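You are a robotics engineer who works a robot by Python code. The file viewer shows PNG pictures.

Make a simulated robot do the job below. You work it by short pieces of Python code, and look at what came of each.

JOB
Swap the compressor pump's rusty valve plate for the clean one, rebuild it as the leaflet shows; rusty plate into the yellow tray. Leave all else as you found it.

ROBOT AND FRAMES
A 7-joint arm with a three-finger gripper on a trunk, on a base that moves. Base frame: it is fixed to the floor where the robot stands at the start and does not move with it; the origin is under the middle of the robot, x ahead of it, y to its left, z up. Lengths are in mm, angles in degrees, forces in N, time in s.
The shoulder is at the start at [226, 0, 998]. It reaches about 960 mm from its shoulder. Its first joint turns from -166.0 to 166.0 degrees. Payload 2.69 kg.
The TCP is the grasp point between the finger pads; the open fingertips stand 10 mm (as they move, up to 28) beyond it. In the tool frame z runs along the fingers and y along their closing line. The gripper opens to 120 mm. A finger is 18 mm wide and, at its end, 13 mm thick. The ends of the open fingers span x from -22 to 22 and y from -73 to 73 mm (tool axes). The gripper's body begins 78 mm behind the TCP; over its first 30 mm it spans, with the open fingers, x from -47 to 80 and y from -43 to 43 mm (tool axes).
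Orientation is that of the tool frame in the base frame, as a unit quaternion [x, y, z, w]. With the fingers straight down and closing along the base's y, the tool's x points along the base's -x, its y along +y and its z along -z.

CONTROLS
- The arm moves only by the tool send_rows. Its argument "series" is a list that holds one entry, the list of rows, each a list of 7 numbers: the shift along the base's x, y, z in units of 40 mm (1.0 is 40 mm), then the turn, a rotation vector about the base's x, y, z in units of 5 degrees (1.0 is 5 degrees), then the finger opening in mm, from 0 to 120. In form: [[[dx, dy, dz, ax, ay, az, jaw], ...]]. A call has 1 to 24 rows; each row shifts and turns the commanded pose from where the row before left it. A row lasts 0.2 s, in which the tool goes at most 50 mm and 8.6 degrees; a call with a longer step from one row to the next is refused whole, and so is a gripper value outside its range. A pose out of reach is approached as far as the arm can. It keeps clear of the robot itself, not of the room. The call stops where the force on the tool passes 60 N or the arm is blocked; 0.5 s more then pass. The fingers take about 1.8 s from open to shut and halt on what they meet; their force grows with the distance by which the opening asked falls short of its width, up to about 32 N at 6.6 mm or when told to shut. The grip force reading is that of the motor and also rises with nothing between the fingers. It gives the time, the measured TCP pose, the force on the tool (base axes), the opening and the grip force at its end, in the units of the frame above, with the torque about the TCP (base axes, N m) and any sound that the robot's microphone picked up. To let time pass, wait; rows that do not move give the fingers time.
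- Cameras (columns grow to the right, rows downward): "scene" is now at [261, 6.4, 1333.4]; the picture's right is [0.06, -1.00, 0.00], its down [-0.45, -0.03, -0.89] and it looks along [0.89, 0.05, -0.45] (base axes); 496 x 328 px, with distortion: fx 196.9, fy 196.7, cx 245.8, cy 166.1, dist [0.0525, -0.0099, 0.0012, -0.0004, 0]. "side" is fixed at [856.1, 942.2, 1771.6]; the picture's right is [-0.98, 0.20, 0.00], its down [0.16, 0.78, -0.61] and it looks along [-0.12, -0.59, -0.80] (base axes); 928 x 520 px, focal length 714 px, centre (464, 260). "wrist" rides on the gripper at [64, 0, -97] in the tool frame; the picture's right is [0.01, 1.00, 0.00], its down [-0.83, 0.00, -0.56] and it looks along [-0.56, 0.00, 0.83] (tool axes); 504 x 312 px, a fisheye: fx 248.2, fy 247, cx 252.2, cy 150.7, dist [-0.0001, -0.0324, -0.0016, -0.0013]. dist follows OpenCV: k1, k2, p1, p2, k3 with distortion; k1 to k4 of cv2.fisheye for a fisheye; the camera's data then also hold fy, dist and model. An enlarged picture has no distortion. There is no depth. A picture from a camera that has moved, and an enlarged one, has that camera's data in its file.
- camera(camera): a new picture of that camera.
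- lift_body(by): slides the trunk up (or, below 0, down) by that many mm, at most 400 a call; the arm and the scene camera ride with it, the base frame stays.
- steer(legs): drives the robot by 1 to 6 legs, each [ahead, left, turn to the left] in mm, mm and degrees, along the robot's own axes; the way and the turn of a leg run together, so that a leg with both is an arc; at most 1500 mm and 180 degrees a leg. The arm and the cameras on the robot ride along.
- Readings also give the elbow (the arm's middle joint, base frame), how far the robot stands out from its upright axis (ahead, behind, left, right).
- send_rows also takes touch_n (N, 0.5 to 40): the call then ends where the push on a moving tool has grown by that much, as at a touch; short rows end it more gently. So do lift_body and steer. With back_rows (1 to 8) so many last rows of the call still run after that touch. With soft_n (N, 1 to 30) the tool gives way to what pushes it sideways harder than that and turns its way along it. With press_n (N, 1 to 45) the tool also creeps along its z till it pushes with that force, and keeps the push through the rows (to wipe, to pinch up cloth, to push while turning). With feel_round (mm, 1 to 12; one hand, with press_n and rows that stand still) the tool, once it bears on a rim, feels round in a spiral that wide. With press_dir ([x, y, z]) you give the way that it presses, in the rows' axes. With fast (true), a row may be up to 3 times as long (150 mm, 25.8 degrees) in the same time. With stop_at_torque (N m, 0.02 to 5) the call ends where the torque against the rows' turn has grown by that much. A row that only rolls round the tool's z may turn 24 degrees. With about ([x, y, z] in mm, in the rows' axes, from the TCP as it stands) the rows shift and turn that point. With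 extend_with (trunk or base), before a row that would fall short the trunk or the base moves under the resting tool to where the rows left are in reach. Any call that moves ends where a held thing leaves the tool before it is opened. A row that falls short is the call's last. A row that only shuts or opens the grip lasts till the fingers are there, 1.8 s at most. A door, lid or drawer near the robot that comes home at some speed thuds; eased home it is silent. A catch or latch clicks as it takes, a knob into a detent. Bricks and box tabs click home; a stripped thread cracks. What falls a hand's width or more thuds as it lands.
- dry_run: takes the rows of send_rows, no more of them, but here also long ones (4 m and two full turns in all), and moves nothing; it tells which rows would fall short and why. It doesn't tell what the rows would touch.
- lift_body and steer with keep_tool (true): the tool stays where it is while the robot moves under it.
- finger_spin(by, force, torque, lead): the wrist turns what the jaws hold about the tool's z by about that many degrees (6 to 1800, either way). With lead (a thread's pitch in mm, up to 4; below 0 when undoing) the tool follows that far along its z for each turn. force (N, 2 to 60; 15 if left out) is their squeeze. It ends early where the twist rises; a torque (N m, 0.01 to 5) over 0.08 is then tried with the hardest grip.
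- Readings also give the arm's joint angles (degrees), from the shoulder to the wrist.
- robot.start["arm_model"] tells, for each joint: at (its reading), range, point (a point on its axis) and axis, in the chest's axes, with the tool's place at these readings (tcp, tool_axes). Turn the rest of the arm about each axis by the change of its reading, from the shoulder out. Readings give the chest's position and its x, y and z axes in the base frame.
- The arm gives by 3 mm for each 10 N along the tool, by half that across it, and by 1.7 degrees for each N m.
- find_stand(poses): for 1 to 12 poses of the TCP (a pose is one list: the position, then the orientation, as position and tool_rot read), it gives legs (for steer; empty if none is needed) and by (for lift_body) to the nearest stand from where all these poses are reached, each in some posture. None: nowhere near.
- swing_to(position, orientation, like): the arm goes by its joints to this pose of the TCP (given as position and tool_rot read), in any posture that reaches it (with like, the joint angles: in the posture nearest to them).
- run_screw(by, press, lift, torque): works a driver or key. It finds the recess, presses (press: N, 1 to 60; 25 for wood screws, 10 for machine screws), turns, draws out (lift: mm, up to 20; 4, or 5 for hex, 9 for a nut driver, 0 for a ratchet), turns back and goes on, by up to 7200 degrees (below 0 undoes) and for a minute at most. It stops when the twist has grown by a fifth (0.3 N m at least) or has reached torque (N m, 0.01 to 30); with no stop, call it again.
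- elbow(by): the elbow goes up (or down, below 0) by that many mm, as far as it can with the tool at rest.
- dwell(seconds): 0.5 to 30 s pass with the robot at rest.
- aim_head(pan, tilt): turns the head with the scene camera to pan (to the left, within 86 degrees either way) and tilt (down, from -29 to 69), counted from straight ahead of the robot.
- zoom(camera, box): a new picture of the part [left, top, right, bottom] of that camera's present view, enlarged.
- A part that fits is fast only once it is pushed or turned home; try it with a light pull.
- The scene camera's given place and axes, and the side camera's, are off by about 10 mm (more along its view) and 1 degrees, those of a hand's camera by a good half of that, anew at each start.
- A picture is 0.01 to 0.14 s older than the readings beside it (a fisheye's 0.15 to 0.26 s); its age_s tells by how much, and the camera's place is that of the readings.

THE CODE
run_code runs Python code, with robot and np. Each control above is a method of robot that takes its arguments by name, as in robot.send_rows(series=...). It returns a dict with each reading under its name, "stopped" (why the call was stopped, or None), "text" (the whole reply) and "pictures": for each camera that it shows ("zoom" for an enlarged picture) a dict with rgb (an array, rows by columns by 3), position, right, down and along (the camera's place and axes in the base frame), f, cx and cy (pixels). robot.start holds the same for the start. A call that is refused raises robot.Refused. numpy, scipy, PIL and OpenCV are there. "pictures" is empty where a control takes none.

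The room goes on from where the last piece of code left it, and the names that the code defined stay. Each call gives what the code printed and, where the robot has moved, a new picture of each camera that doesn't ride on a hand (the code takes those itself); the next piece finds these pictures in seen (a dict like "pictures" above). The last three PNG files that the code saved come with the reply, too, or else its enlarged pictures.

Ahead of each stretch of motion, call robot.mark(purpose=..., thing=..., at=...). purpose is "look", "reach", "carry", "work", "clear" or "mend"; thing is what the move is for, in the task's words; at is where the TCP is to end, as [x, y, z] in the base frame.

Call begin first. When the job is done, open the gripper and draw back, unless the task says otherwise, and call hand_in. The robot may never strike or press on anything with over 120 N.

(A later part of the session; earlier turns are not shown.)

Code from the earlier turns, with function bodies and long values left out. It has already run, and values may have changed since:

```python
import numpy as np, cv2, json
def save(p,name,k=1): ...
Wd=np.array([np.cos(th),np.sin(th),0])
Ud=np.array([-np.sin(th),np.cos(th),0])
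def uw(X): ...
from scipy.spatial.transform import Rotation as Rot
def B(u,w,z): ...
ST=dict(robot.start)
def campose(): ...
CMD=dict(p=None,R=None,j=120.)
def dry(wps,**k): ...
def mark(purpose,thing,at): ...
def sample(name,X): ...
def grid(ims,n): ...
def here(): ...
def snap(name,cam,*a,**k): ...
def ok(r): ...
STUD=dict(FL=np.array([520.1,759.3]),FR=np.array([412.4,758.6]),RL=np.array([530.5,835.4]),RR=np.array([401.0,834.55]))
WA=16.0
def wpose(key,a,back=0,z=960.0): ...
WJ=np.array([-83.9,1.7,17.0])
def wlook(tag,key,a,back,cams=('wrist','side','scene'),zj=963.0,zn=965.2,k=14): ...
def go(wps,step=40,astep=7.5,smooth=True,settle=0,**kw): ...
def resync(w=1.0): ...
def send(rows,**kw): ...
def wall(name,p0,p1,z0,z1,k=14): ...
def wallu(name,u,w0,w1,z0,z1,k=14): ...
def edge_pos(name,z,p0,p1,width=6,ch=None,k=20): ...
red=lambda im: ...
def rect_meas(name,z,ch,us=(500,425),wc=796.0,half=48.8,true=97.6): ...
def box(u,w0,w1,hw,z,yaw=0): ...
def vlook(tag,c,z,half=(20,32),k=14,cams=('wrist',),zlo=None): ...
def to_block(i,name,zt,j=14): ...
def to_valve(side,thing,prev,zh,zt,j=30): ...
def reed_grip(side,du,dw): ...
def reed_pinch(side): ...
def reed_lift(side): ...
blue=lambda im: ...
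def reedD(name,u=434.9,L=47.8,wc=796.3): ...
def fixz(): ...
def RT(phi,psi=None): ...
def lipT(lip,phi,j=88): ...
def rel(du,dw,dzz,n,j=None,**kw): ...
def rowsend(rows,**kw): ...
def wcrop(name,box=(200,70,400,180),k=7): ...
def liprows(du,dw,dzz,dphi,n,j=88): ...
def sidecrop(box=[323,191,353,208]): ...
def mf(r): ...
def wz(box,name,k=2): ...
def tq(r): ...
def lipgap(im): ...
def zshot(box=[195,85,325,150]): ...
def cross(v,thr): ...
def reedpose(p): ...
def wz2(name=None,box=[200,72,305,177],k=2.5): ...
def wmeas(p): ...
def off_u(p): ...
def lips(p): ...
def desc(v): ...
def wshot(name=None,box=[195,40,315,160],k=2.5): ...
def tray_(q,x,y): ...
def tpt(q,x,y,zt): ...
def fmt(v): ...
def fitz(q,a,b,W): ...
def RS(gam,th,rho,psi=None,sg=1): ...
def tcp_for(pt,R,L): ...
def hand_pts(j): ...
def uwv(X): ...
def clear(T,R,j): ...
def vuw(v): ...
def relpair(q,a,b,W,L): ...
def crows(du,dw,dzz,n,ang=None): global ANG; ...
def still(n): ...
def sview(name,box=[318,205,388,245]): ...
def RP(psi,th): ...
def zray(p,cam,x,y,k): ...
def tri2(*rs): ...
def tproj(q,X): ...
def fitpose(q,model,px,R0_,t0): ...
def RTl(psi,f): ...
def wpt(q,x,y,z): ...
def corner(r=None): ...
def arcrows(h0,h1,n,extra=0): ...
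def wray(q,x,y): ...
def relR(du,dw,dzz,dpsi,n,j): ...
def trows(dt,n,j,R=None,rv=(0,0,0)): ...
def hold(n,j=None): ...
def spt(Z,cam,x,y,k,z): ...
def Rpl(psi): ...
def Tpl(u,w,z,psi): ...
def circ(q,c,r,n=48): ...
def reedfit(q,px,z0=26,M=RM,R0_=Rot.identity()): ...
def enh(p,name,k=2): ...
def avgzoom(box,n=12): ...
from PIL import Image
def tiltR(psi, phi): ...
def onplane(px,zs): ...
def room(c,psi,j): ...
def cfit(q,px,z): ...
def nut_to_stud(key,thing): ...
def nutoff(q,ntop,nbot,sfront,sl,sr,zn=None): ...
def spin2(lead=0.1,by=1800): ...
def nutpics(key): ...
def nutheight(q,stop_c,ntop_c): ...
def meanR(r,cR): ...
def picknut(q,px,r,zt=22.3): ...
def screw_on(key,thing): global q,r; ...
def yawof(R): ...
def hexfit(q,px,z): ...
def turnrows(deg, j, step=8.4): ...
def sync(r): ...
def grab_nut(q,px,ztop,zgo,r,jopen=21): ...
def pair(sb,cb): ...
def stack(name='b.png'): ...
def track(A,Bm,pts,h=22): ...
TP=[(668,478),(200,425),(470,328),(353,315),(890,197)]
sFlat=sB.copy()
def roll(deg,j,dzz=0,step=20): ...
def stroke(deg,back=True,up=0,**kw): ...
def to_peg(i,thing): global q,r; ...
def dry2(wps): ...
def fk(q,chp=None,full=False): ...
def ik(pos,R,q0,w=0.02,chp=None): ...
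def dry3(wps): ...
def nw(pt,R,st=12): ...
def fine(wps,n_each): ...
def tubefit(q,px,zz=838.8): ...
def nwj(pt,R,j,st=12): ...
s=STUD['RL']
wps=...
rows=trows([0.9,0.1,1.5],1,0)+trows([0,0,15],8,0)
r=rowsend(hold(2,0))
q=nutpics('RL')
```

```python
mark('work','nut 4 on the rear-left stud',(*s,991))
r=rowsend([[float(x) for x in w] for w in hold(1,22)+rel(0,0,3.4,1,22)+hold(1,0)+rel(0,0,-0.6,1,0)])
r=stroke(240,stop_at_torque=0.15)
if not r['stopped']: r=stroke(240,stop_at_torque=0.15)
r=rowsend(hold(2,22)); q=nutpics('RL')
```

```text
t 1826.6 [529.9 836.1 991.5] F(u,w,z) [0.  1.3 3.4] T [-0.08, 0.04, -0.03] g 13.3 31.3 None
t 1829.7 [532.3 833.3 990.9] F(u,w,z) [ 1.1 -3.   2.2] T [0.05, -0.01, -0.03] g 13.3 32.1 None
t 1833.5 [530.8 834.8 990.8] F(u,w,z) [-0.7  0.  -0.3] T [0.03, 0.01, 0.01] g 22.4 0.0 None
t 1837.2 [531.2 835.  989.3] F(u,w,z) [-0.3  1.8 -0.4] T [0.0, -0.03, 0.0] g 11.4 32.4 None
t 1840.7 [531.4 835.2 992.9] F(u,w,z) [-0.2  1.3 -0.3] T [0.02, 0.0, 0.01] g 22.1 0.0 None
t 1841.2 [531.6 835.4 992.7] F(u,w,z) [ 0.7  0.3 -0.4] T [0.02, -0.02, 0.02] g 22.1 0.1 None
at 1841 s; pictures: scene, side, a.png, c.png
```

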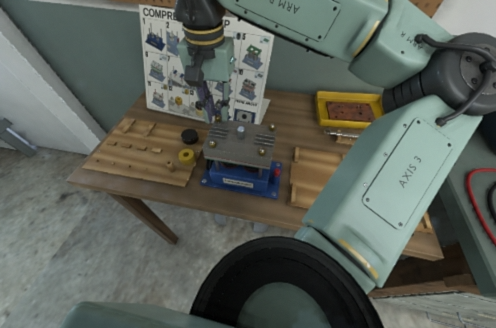

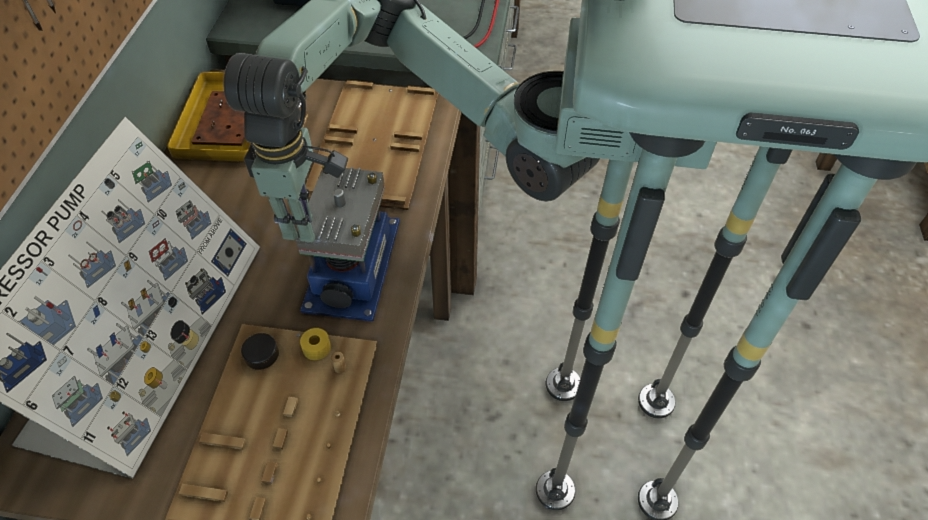

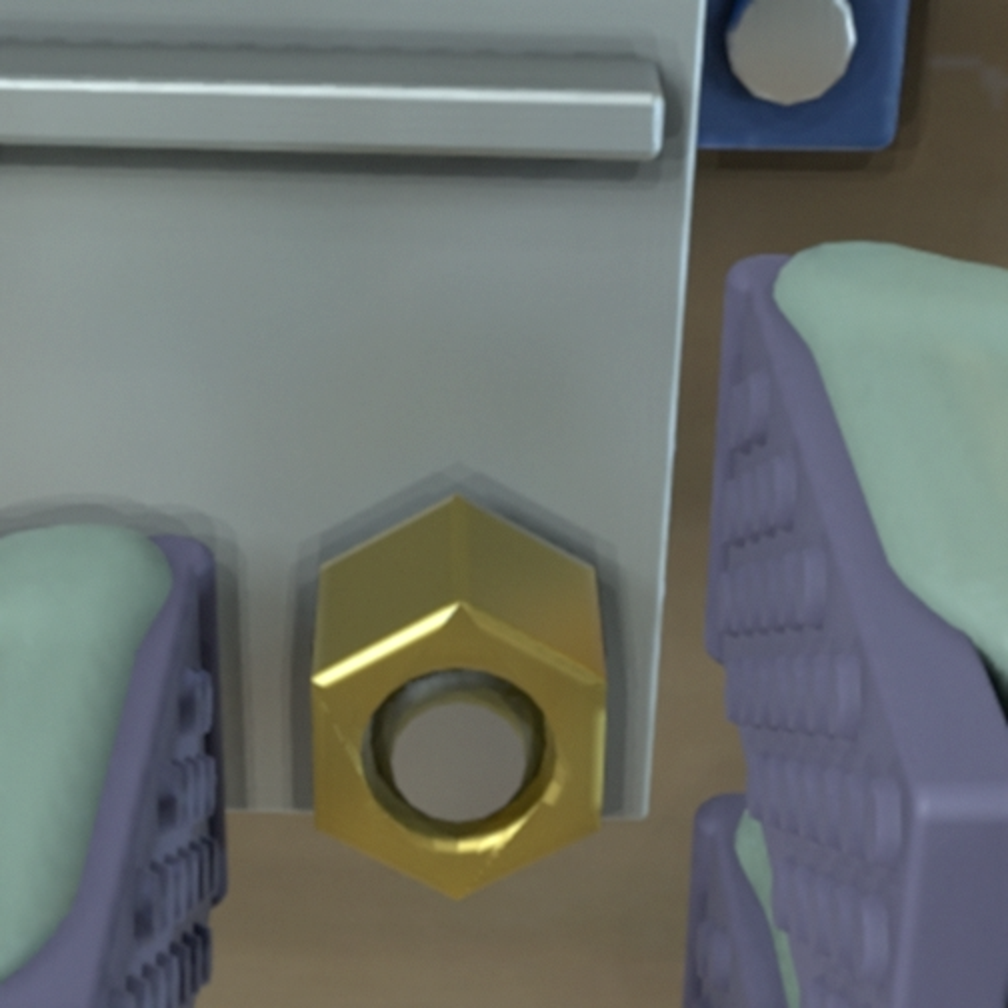

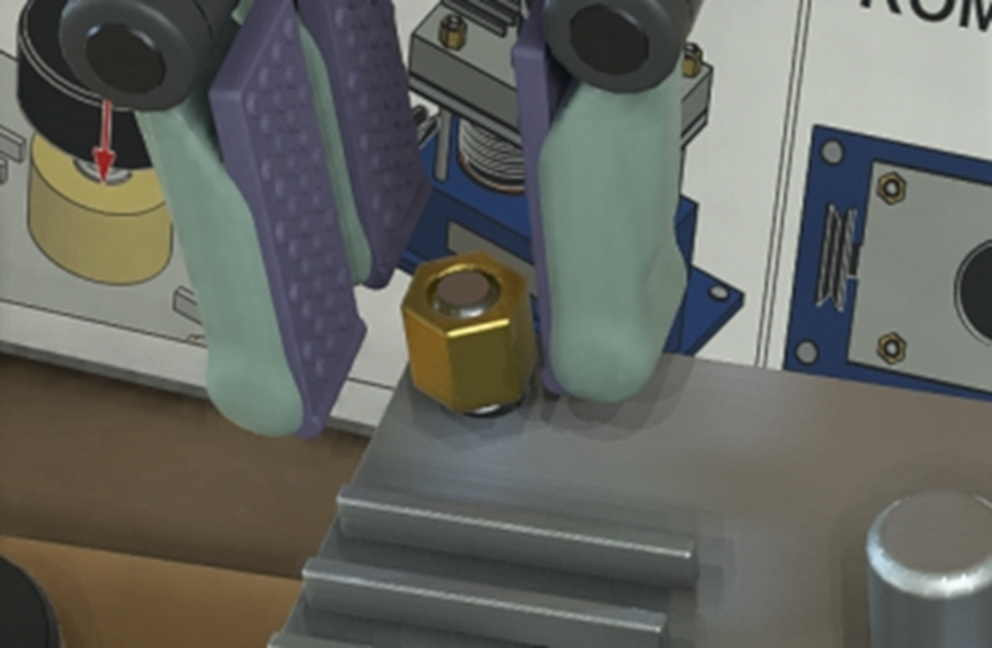

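```python
px=[(461,603),(606,685),(601,827),(457,901),(315,826),(313,683)]
print(np.round([fitz(q,px[i],px[i+3],15.0) for i in range(3)],1), hexfit(q,px,23.8), uw(q['tp']))
r=rowsend([[float(x) for x in w] for w in rel(0,0,-0.8,1,22)])
for i in range(3):
    r=stroke(240,stop_at_torque=0.12)
    if r['stopped']: break
r=rowsend(hold(2,22)); q=nutpics('RL')
```

```text
[23.2 24.7 24.7] (array([ 0.1, -0.2, 23.8]), np.float64(0.22922715249827721)) [531.2 835.8 992.5]
t 1841.7 [530.  833.7 990.4] F(u,w,z) [-0.4  0.1 -0.2] T [0.0, 0.0, 0.0] g 22.1 0.0 None
t 1845.6 [531.5 834.6 990. ] F(u,w,z) [ 0.9 -2.5 -0.7] T [0.07, 0.0, 0.0] g 13.1 32.1 None
t 1849.1 [532.  834.3 991.4] F(u,w,z) [ 0.1  0.5 -1.2] T [-0.03, 0.01, 0.0] g 22.4 0.0 None
t 1852.6 [531.2 834.8 989.3] F(u,w,z) [-1.5 -1.9  0.2] T [0.06, -0.01, 0.01] g 11.6 32.2 None
t 1856.2 [531.2 834.5 989.7] F(u,w,z) [0.1 0.5 0.1] T [-0.02, -0.01, 0.01] g 22.2 0.0 None
t 1859.9 [531.5 834.1 989.5] F(u,w,z) [-1.1 -1.   0.4] T [0.02, 0.01, 0.0] g 11.6 32.3 None
t 1863.3 [531.6 835.2 990.9] F(u,w,z) [ 0.1 -0.3  0.5] T [0.0, 0.0, -0.02] g 22.0 0.1 None
t 1863.8 [531.8 835.2 990.8] F(u,w,z) [-0.6 -0.4 -0.1] T [-0.05, -0.02, 0.02] g 22.0 0.1 None
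at 1864 s; pictures: scene, side, a.png, c.png
```

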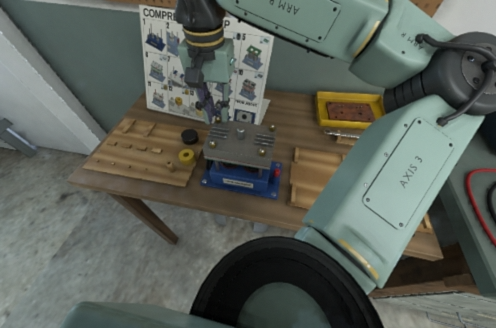

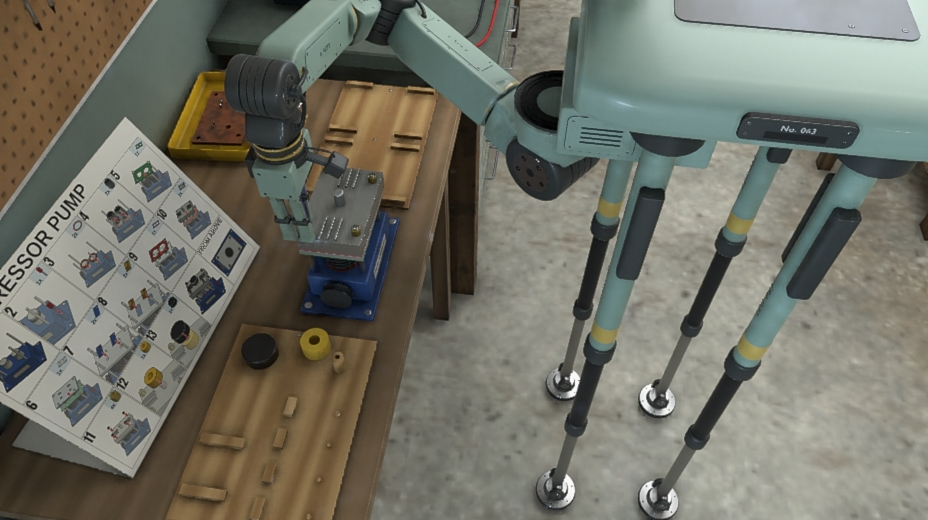

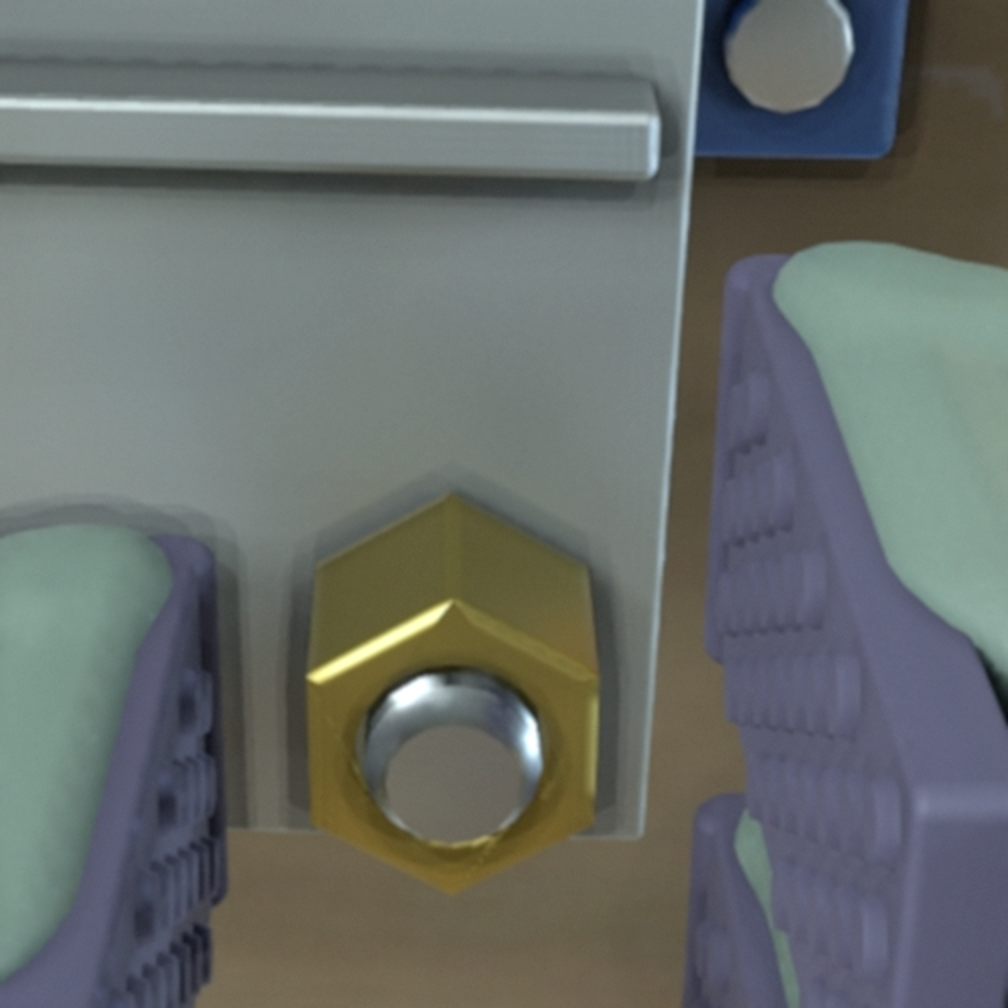

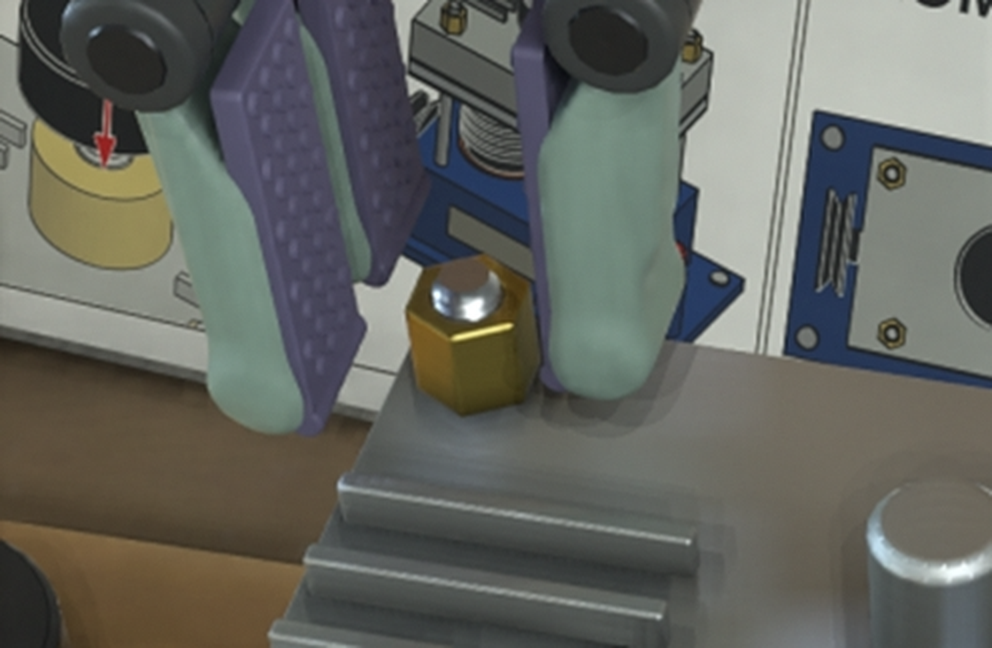

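```python
r=rowsend(hold(1,0)+roll(160,0,-0.3)+roll(100,0,-0.2,step=10),stop_at_torque=0.1)
print(yawof(Rot.from_quat(r['tool_rot'])))
r=rowsend(hold(3,22)); q=nutpics('RL'); print(track(sFlat,stack()['rgb'],TP))
```

```text
t 1868.7 [532.3 835.6 989.8] F(u,w,z) [-0.6 -1.1 -0.1] T [-0.06, 0.0, -0.04] g 12.9 32.2 stopped in row 16: the torque grew by the amount asked; the commanded pose is now the measured one
138.79828097976875
t 1869.6 [532.2 835.7 989.8] F(u,w,z) [ 0.6  0.1 -0.6] T [-0.02, -0.02, 0.0] g 21.6 0.3 None
[(-1.36, 0.22, 0.98), (-1.46, -0.88, 0.99), (-5.11, 0.85, 0.99), (-5.37, 1.54, 0.62), (-0.04, -0.2, 0.99)]
at 1870 s; pictures: scene, side, a.png, c.png, b.png
```

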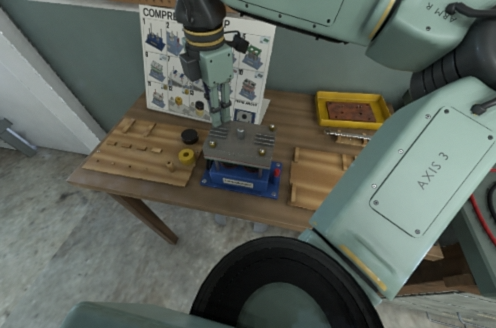

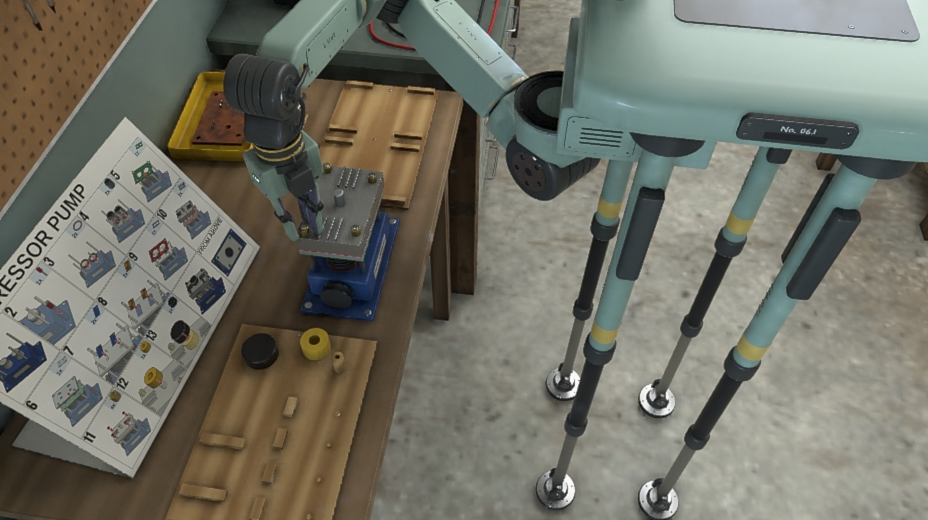

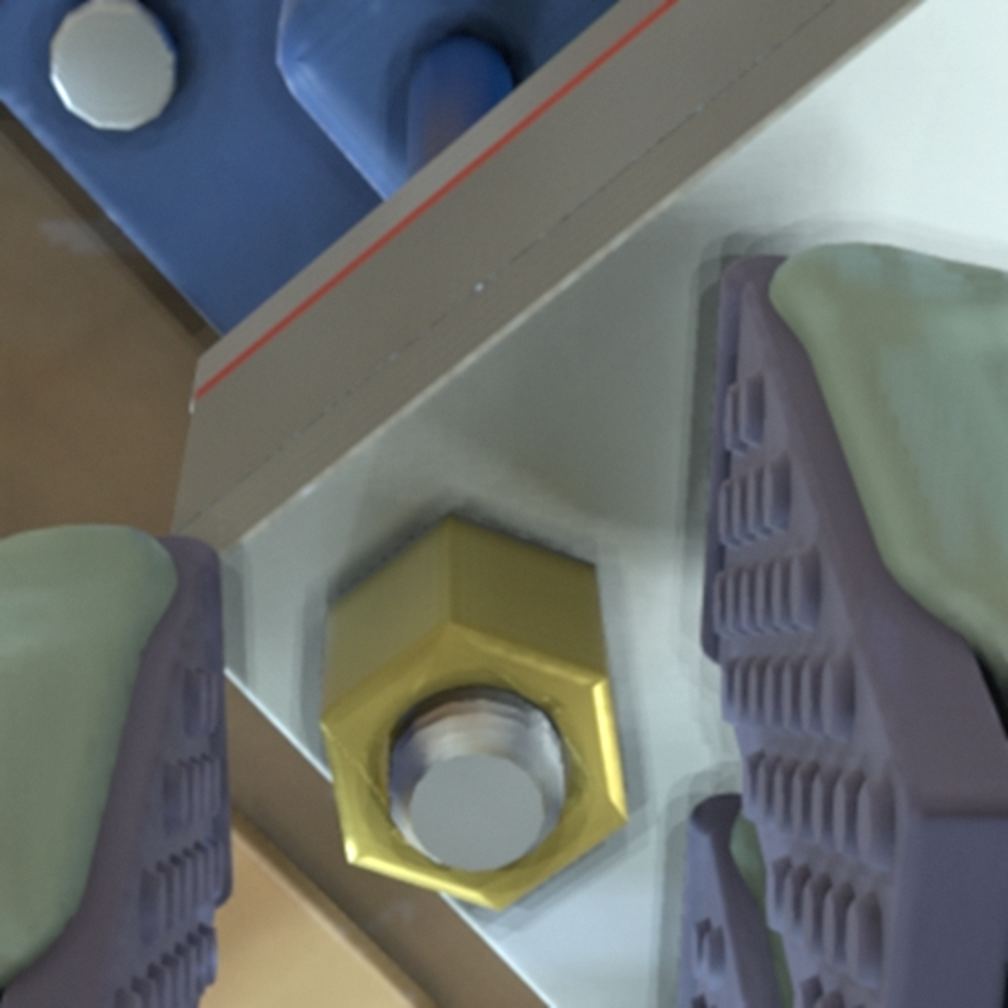

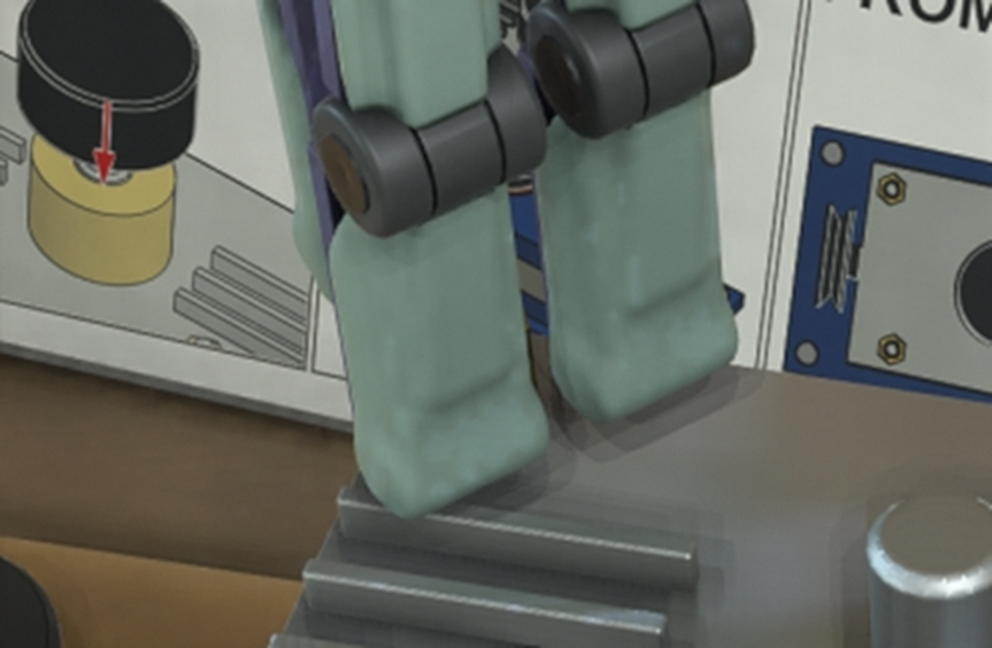

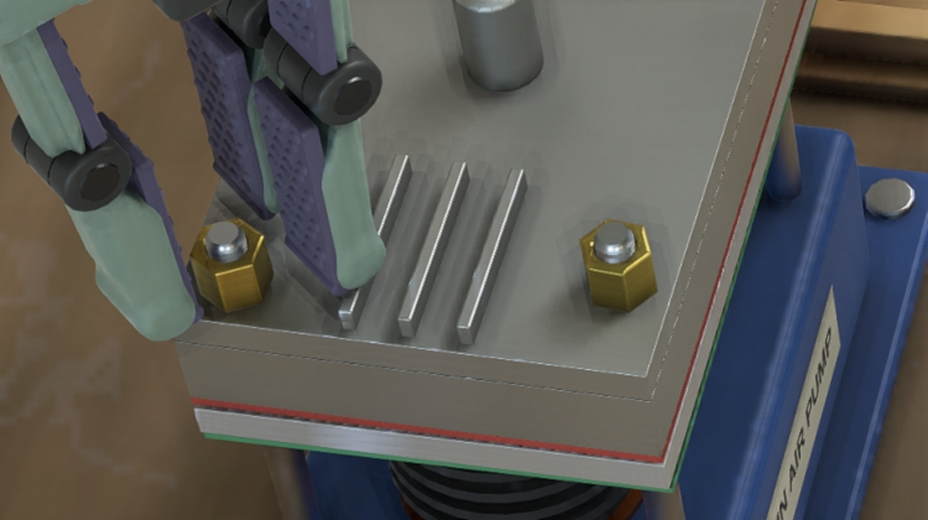

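```python
px=[(450,626),(602,683),(627,818),(499,909),(349,860),(320,723)]
c,a=hexfit(q,px,24.6); ps_=yawof(meanR(r,q['tR'])); HEX={'RL':(ps_-a)%60}; print(c.round(2),a,ps_,HEX,uw(q['tp']+q['tR'].apply(c)).round(2))
sync(r); CMD['j']=22; print(here(),yawof(CMD['R']))
```

```text
[-1.2  0.6 24.6] -9.592244554094137 138.83508926429073 {'RL': np.float64(28.427333818384852)} [530.4 832.6 965.8]
[531.1 834.8 990.1] 138.83508926429073
at 1870 s; pictures: none, as the robot has not moved
```

```python
def topview(cam,u0,u1,w0,w1,z,k=8,tag='T'):
    snap(tag+cam,cam,u0,u1,w0,w1,z-5,z+5)
    us=u1-(np.arange(int((u1-u0)*k))+.5)/k; ws=w1-(np.arange(int((w1-w0)*k))+.5)/k; UU,WW=np.meshgrid(us,ws)
    X=UU[...,None]*Ud+WW[...,None]*Wd+np.array([0,0,float(z)])
    return sample(tag+cam,X)
im=topview('side',60,260,965,1025,822,k=6); 
for u in range(60,261,20): x=int((260-u)*6); im[:12,min(x,im.shape[1]-1)]=(255,0,255)
cv2.circle(im,(int((260-163)*6),int((1025-995)*6)),4,(255,0,255),-1)
save(im,'a.png'); print(WJ,WA)
```

```text
[-83.9   1.7  17. ] 16.0
at 1870 s; pictures: a.png
```

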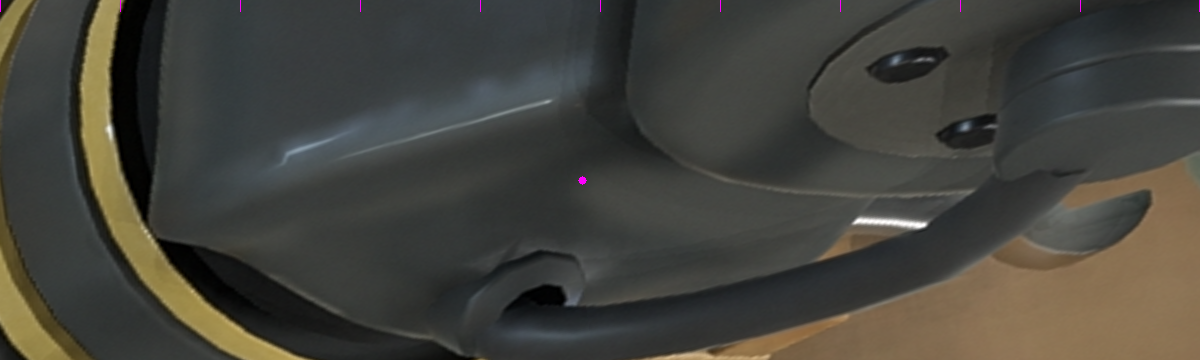

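```python
h=here()
wps=[((h[0],h[1],1012),None,28,11),((500,845,1032),-205,28,30),((380,890,1035),-165,28,40),((215,980,960),-105,28,40),((163,995,905),-89.7,28,30),((163,995,878),-89.7,28,14)]
dry(wps)
mark('reach','wrench',(163,995,838))
r=ok(go(wps,settle=3)); print(r['joint angles'])
q=wshot('a.png',[160,30,350,220],2); print(uw(q['tp']))
```

```text
26 every row is in reach
t1874.9 read [165.3, 995.2, 889.7] F [-0.3, 0.2, 0.2] T [-0.04, 0.01, 0.04] g 27.5 0.1 J [66, 100, -82, 89, -80, 98, -66]
    est [164.4, 995.19, 890.58] rot [-0.08, -0.03, -89.66] resid [2.0, 0.3, -1.3] [-0.05, -0.12, 0.07]
t1876.0 read [164.7, 994.2, 877.3] F [-0.4, -0.4, 0.5] T [-0.03, 0.02, 0.01] g 27.5 0.1 J [66, 99, -83, 89, -81, 97, -66]
    mean force: [-0.12, 0.2, 0.17]
    est [164.21, 994.7, 877.59] rot [-0.06, -0.01, -89.6] resid [-0.4, -1.0, 1.1] [-0.01, 0.06, 0.16]
[65.9, 99.0, -82.8, 89.4, -81.0, 97.2, -66.5]
[163.3 994.1 879. ]
at 1876 s; pictures: scene, side, a.png
```

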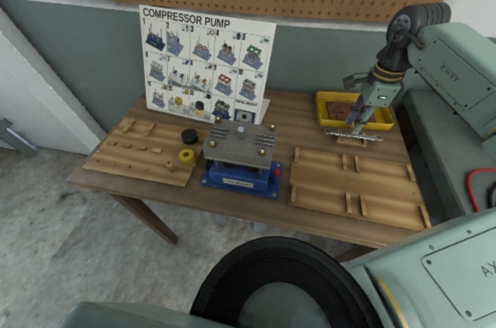

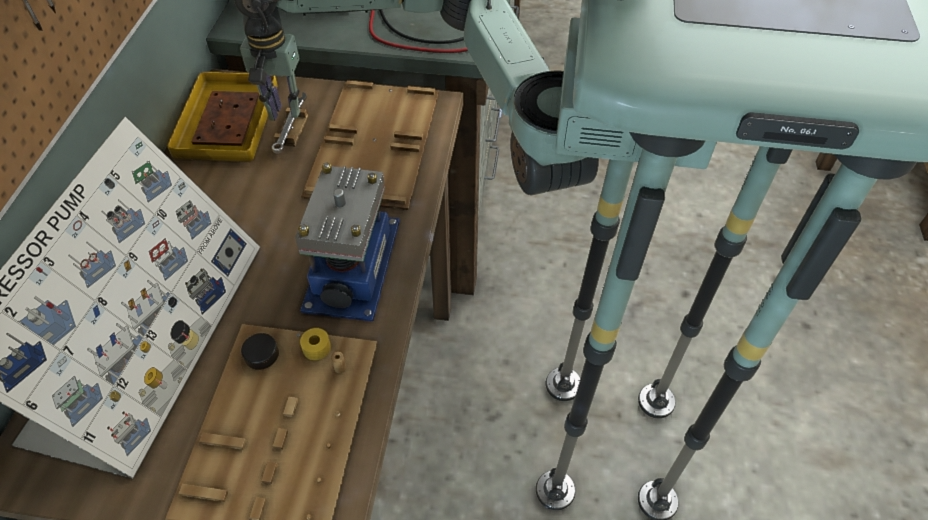

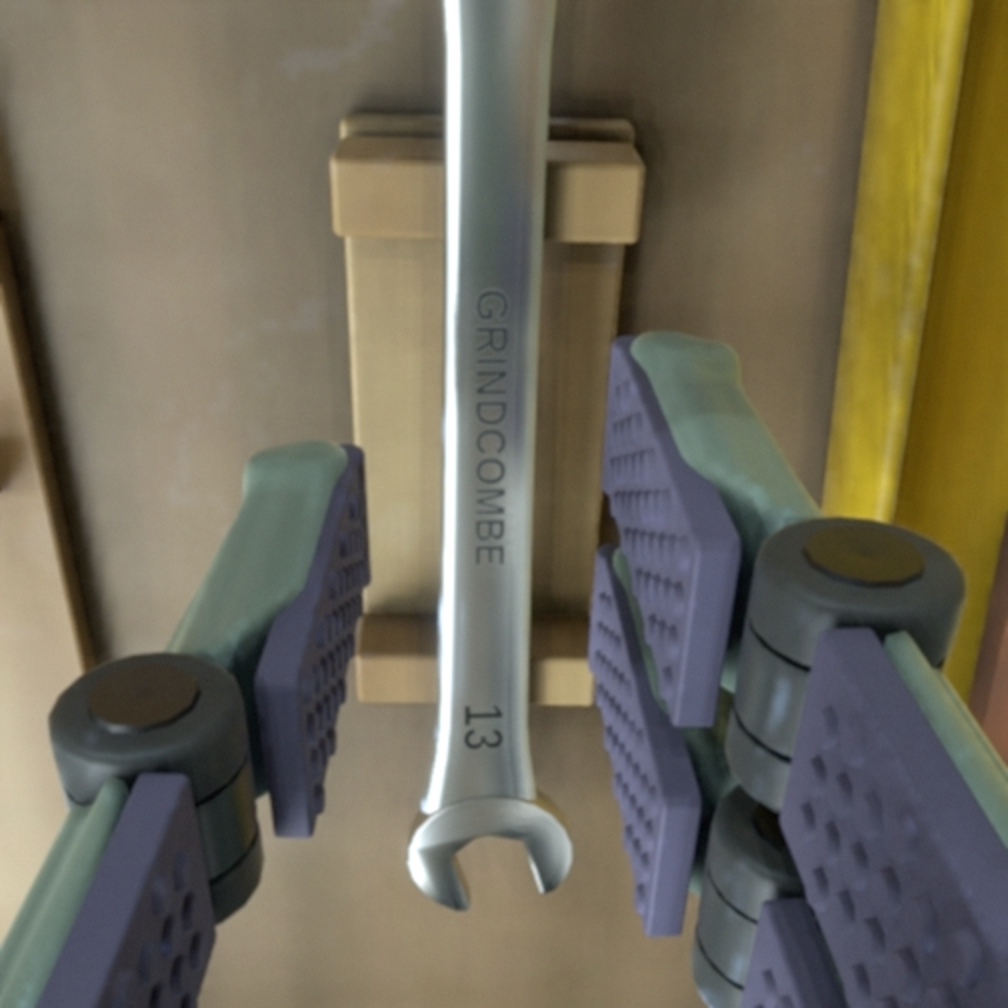

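```python
for a_,b_ in [((446,100),(549,100)),((445,400),(538,400)),((440,680),(529,680))]:
    A_,B_=wpt(q,*a_,822),wpt(q,*b_,822); print(((A_+B_)/2).round(2),np.linalg.norm(A_-B_).round(1))
print('jaw',wpt(q,498,865,824).round(1), 'blocks',wpt(q,490,238,818).round(1),wpt(q,490,655,818).round(1))
ims=[]
for cam in ('side','scene'):
  for key in ('RL','RR','FL','FR'):
    u,w=STUD[key]; im=np.clip(topview(cam,u-12,u+12,w-12,w+12,965.2,k=14)*1.2,0,255).astype(np.uint8); ims.append(im)
save(grid(ims,4),'b.png')
```

```text
[204.1 995.5 822. ] 12.4
[166.1 995.5 822. ] 13.0
[118.1 995.2 822. ] 14.5
jaw [ 78.3 998.2 824. ] blocks [186.9 994.9 818. ] [120.3 996.1 818. ]
at 1876 s; pictures: b.png
```

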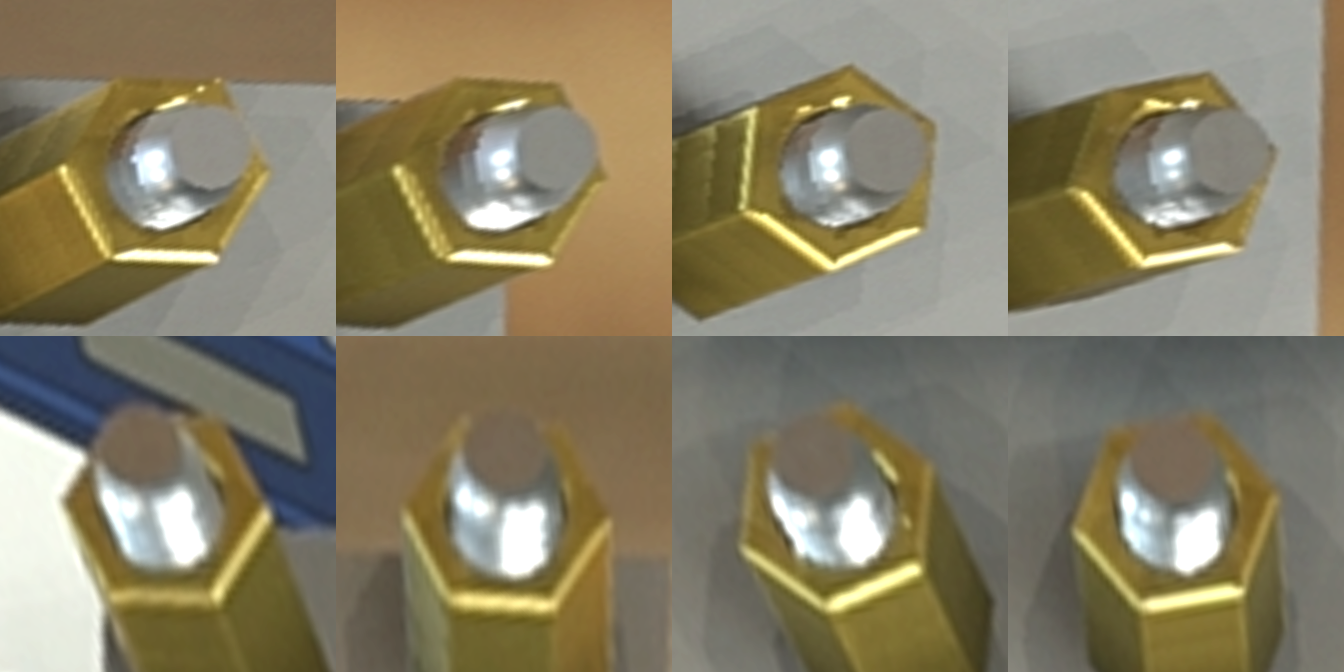

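```python
HEX={'RL':28.4,'RR':28.0,'FL':54.5,'FR':41.3}
r=ok(go([((163.8,995.8,858),-89.7,28,20),((163.8,995.8,846),-89.7,28,12)],smooth=False))
r=ok(go([((163.8,995.8,838),-89.7,28,4)],smooth=False,touch_n=5))
r=ok(send(hold(3,0)))
WREST=here().copy(); print(WREST)
tp,psi=wpose('FR',41.3,21); print(np.round(tp,1),psi)
mark('carry','wrench to the front-right nut',tp)
r=ok(go([((163.8,995.8,842),None,0,4),((163.8,995.8,868),None,0,13)],smooth=False,settle=2))
q=wshot('a.png',[205,150,305,250],2)
```

```text
t1876.8 read [165.6, 996.8, 846.8] F [-0.2, -0.3, 0.3] T [0.01, 0.01, 0.03] g 27.5 0.1 J [66, 97, -85, 90, -83, 95, -66]
    est [164.27, 996.0, 846.36] rot [-0.01, -0.01, -89.64] resid [1.1, 0.5, 0.8] [0.0, -0.04, 0.2]
t1877.7 read [162.4, 996.6, 837.1] F [0.5, 0.5, -0.5] T [0.01, -0.03, -0.01] g 27.5 0.1 J [66, 96, -86, 90, -84, 94, -66]
    est [162.95, 996.2, 837.73] rot [-0.01, -0.01, -89.66] resid [-2.3, 1.1, -0.7] [-0.0, -0.05, 0.18]
t1879.1 read [162.6, 996.6, 837.0] F [-0.4, 0.6, -0.6] T [-0.06, 0.0, -0.01] g 13.1 31.8 J [66, 96, -86, 90, -84, 94, -66]
    mean force: [0.27, 0.06, -0.13]
    est [162.95, 996.2, 837.73] rot [-0.01, -0.01, -89.66] resid [-1.3, 0.6, -0.6] [-0.01, -0.05, 0.15]
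[163.  996.2 837.7]
[361.1 667.7 977. ] 25.299999999999997
t1880.4 read [165.0, 997.2, 868.3] F [-0.3, -0.2, -1.1] T [0.01, -0.0, -0.03] g 13.1 32.3 J [66, 98, -84, 90, -82, 96, -66]
    mean force: [0.2, -0.47, -0.59]
    est [164.01, 996.2, 868.15] rot [-0.02, -0.02, -89.63] resid [0.5, 1.0, 0.4] [0.01, -0.08, 0.14]
at 1880 s; pictures: scene, side, a.png
```

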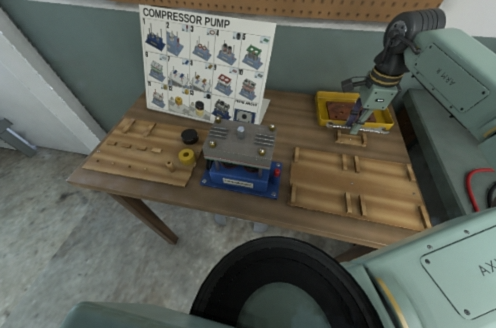

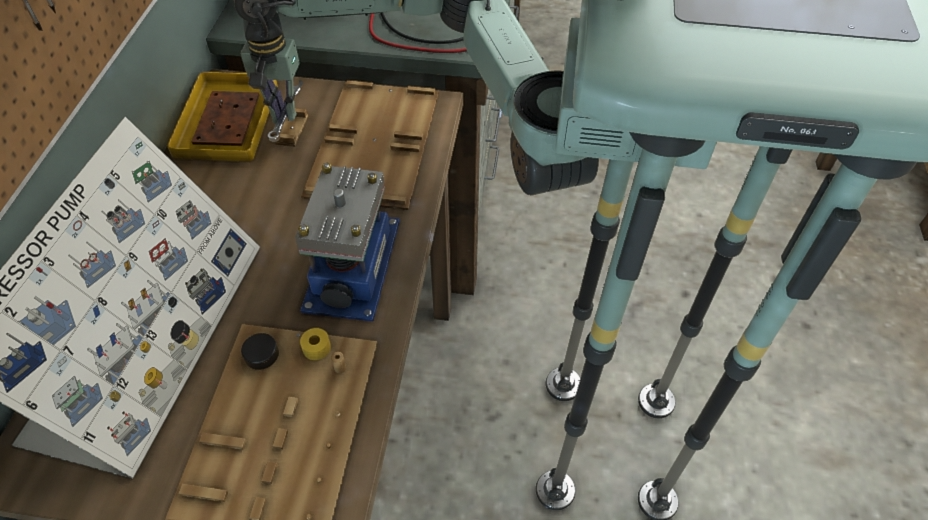

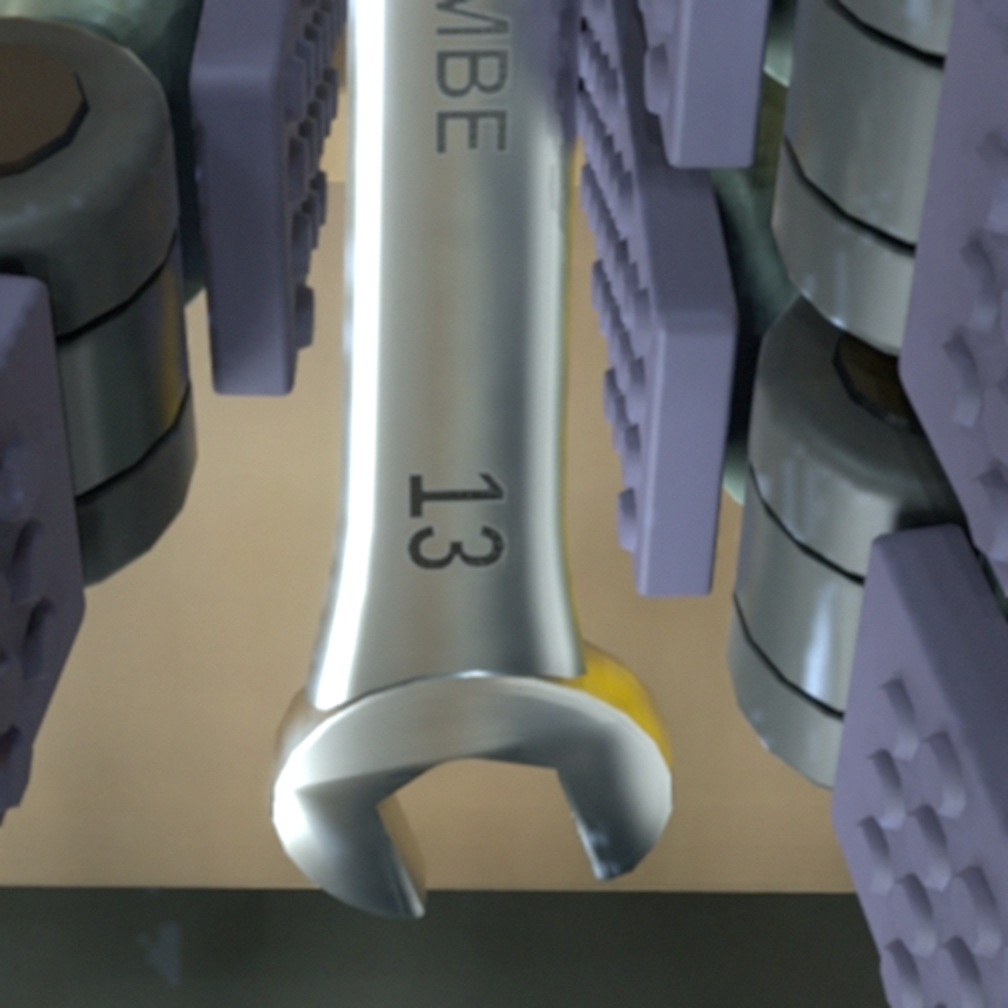

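```python
for zt in (13,14,15):
    L0,L1,R0_,R1=[tpt(q,*p,zt)[:2] for p in [(378,803),(420,908),(556,768),(598,876)]]; T_=tpt(q,470,758,zt)[:2]
    d=(L1-L0)+(R1-R0_); d/=np.linalg.norm(d); n=np.array([-d[1],d[0]])
    wdt=abs((R0_+R1-L0-L1)@n/2); m0=(L0+R0_)/2
    print(zt,'dir',np.degrees(np.arctan2(d[1],-d[0])).round(1),'width',wdt.round(2),'root mid',m0.round(2),'tips mid',((L1+R1)/2).round(2),'throat',T_.round(2),'centre',(m0+d*3.85).round(2))
```

```text
13 dir 14.4 width 13.63 root mid [-78.    0.2] tips mid [-90.5   3.5] throat [-74.9   0.4] centre [-81.7   1.2]
14 dir 14.4 width 13.76 root mid [-79.3   0.2] tips mid [-92.    3.5] throat [-76.2   0.5] centre [-83.    1.2]
15 dir 14.4 width 13.89 root mid [-80.6   0.2] tips mid [-93.4   3.5] throat [-77.5   0.5] centre [-84.3   1.2]
at 1880 s; pictures: none, as the robot has not moved
```

```python
WJ=np.array([-83.7,1.4,17.]); WA=15.0
a=41.3; tp,psi=wpose('FR',a,21)
wps=[((180,955,905),-80,0,25),((265,765,985),-15,0,32),((tp[0]-10,tp[1]-8,tp[2]+12),psi,0,28),(tp,psi,0,9)]
r=ok(go(wps,astep=7,settle=3)); print(r['joint angles'],r['grip_width'])
wlook('K','FR',a,21)
```

```text
t1882.6 read [209.2, 886.1, 933.4] F [0.3, -0.1, 0.6] T [-0.02, 0.01, -0.02] g 0.0 26.0 J [78, 103, -74, 112, -72, 100, -87]
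    stopped in row 9: the held thing left the tool; the commanded pose is now the measured one
    est [209.31, 885.73, 933.5] rot [-0.08, 0.04, -57.13] resid [-150.9, 217.3, -43.5] [-0.14, 0.13, -83.43]
Traceback (most recent call last):
  File "code393", line 5, in <module>
    r=ok(go(wps,astep=7,settle=3)); print(r['joint angles'],r['grip_width'])
  File "code26", line 6, in ok
    if r['stopped']: raise Halt(r['stopped'])
                     ^^^^^^^^^^^^^^^^^^^^^^^^
Halt: stopped in row 9: the held thing left the tool; the commanded pose is now the measured one
at 1883 s; pictures: scene, side
```

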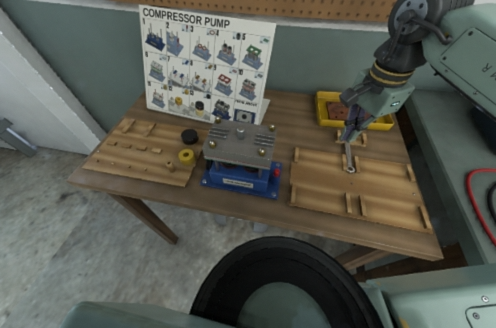

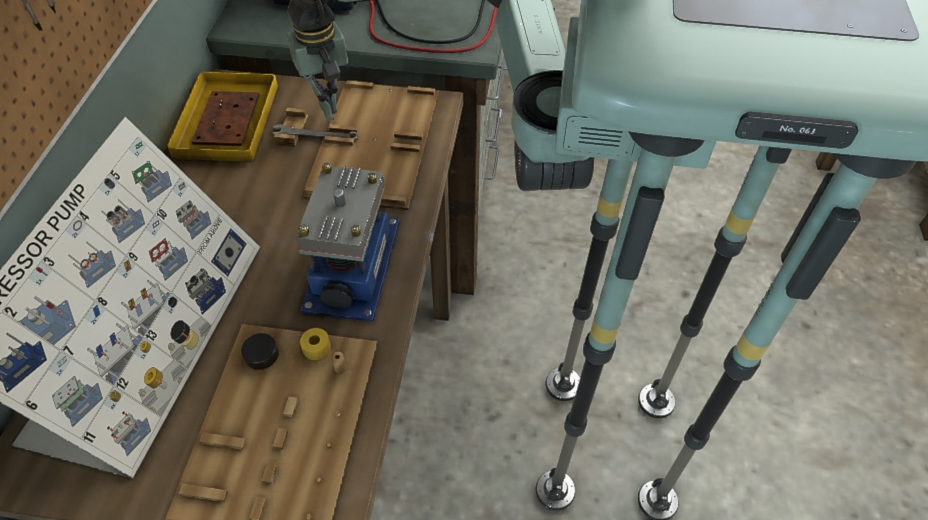

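```python
print(ST['text'] if 'text' in ST else '')
z=robot.zoom(camera='side',box=[262,100,372,162])['pictures']['zoom']; Image.fromarray(z['rgb']).resize((1392,780),Image.BICUBIC).save('a.png')
z=robot.zoom(camera='scene',box=[320,122,385,180])['pictures']['zoom']; Image.fromarray(z['rgb']).resize((z['rgb'].shape[1]*2,z['rgb'].shape[0]*2),Image.BICUBIC).save('b.png')
p=robot.camera(camera='wrist')['pictures']['wrist']; Image.fromarray(p['rgb']).resize((1008,624),Image.BICUBIC).save('c.png')
```

```text
time_s: 1882.6
position: [906.2, -87.5, 933.4]
tool_rot: [0.615, 0.789, 0.001, 0.001]
wrist_force: [0.0, 0.3, 0.6]
torque: [0.0, -0.02, -0.02]
grip_width: 0.0
grip_force: 26.0
joint angles: [78.3, 103.3, -73.5, 111.8, -71.5, 99.8, -86.6]
elbow: [556.3, -162.1, 1096.4]
joints allow a turn about the tool's z of: [80.0, -90.0]
trunk travel left (down, up): [-580.0, 33.0]
robot x, y, heading: [360.1, 262.2, -19.3]
stands out: [682.0, 306.0, 306.0, 406.0]
chest position: [478.2, 220.9, 1003.2]
chest axes: [[0.943, -0.3329, -0.0003], [0.3329, 0.943, 0.0], [0.0003, -0.0001, 1.0]]
head pan, tilt: [13.9, 55.1]
stopped in row 9: the held thing left the tool; the commanded pose is now the measured one
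at 1883 s; pictures: a.png, b.png, c.png
```

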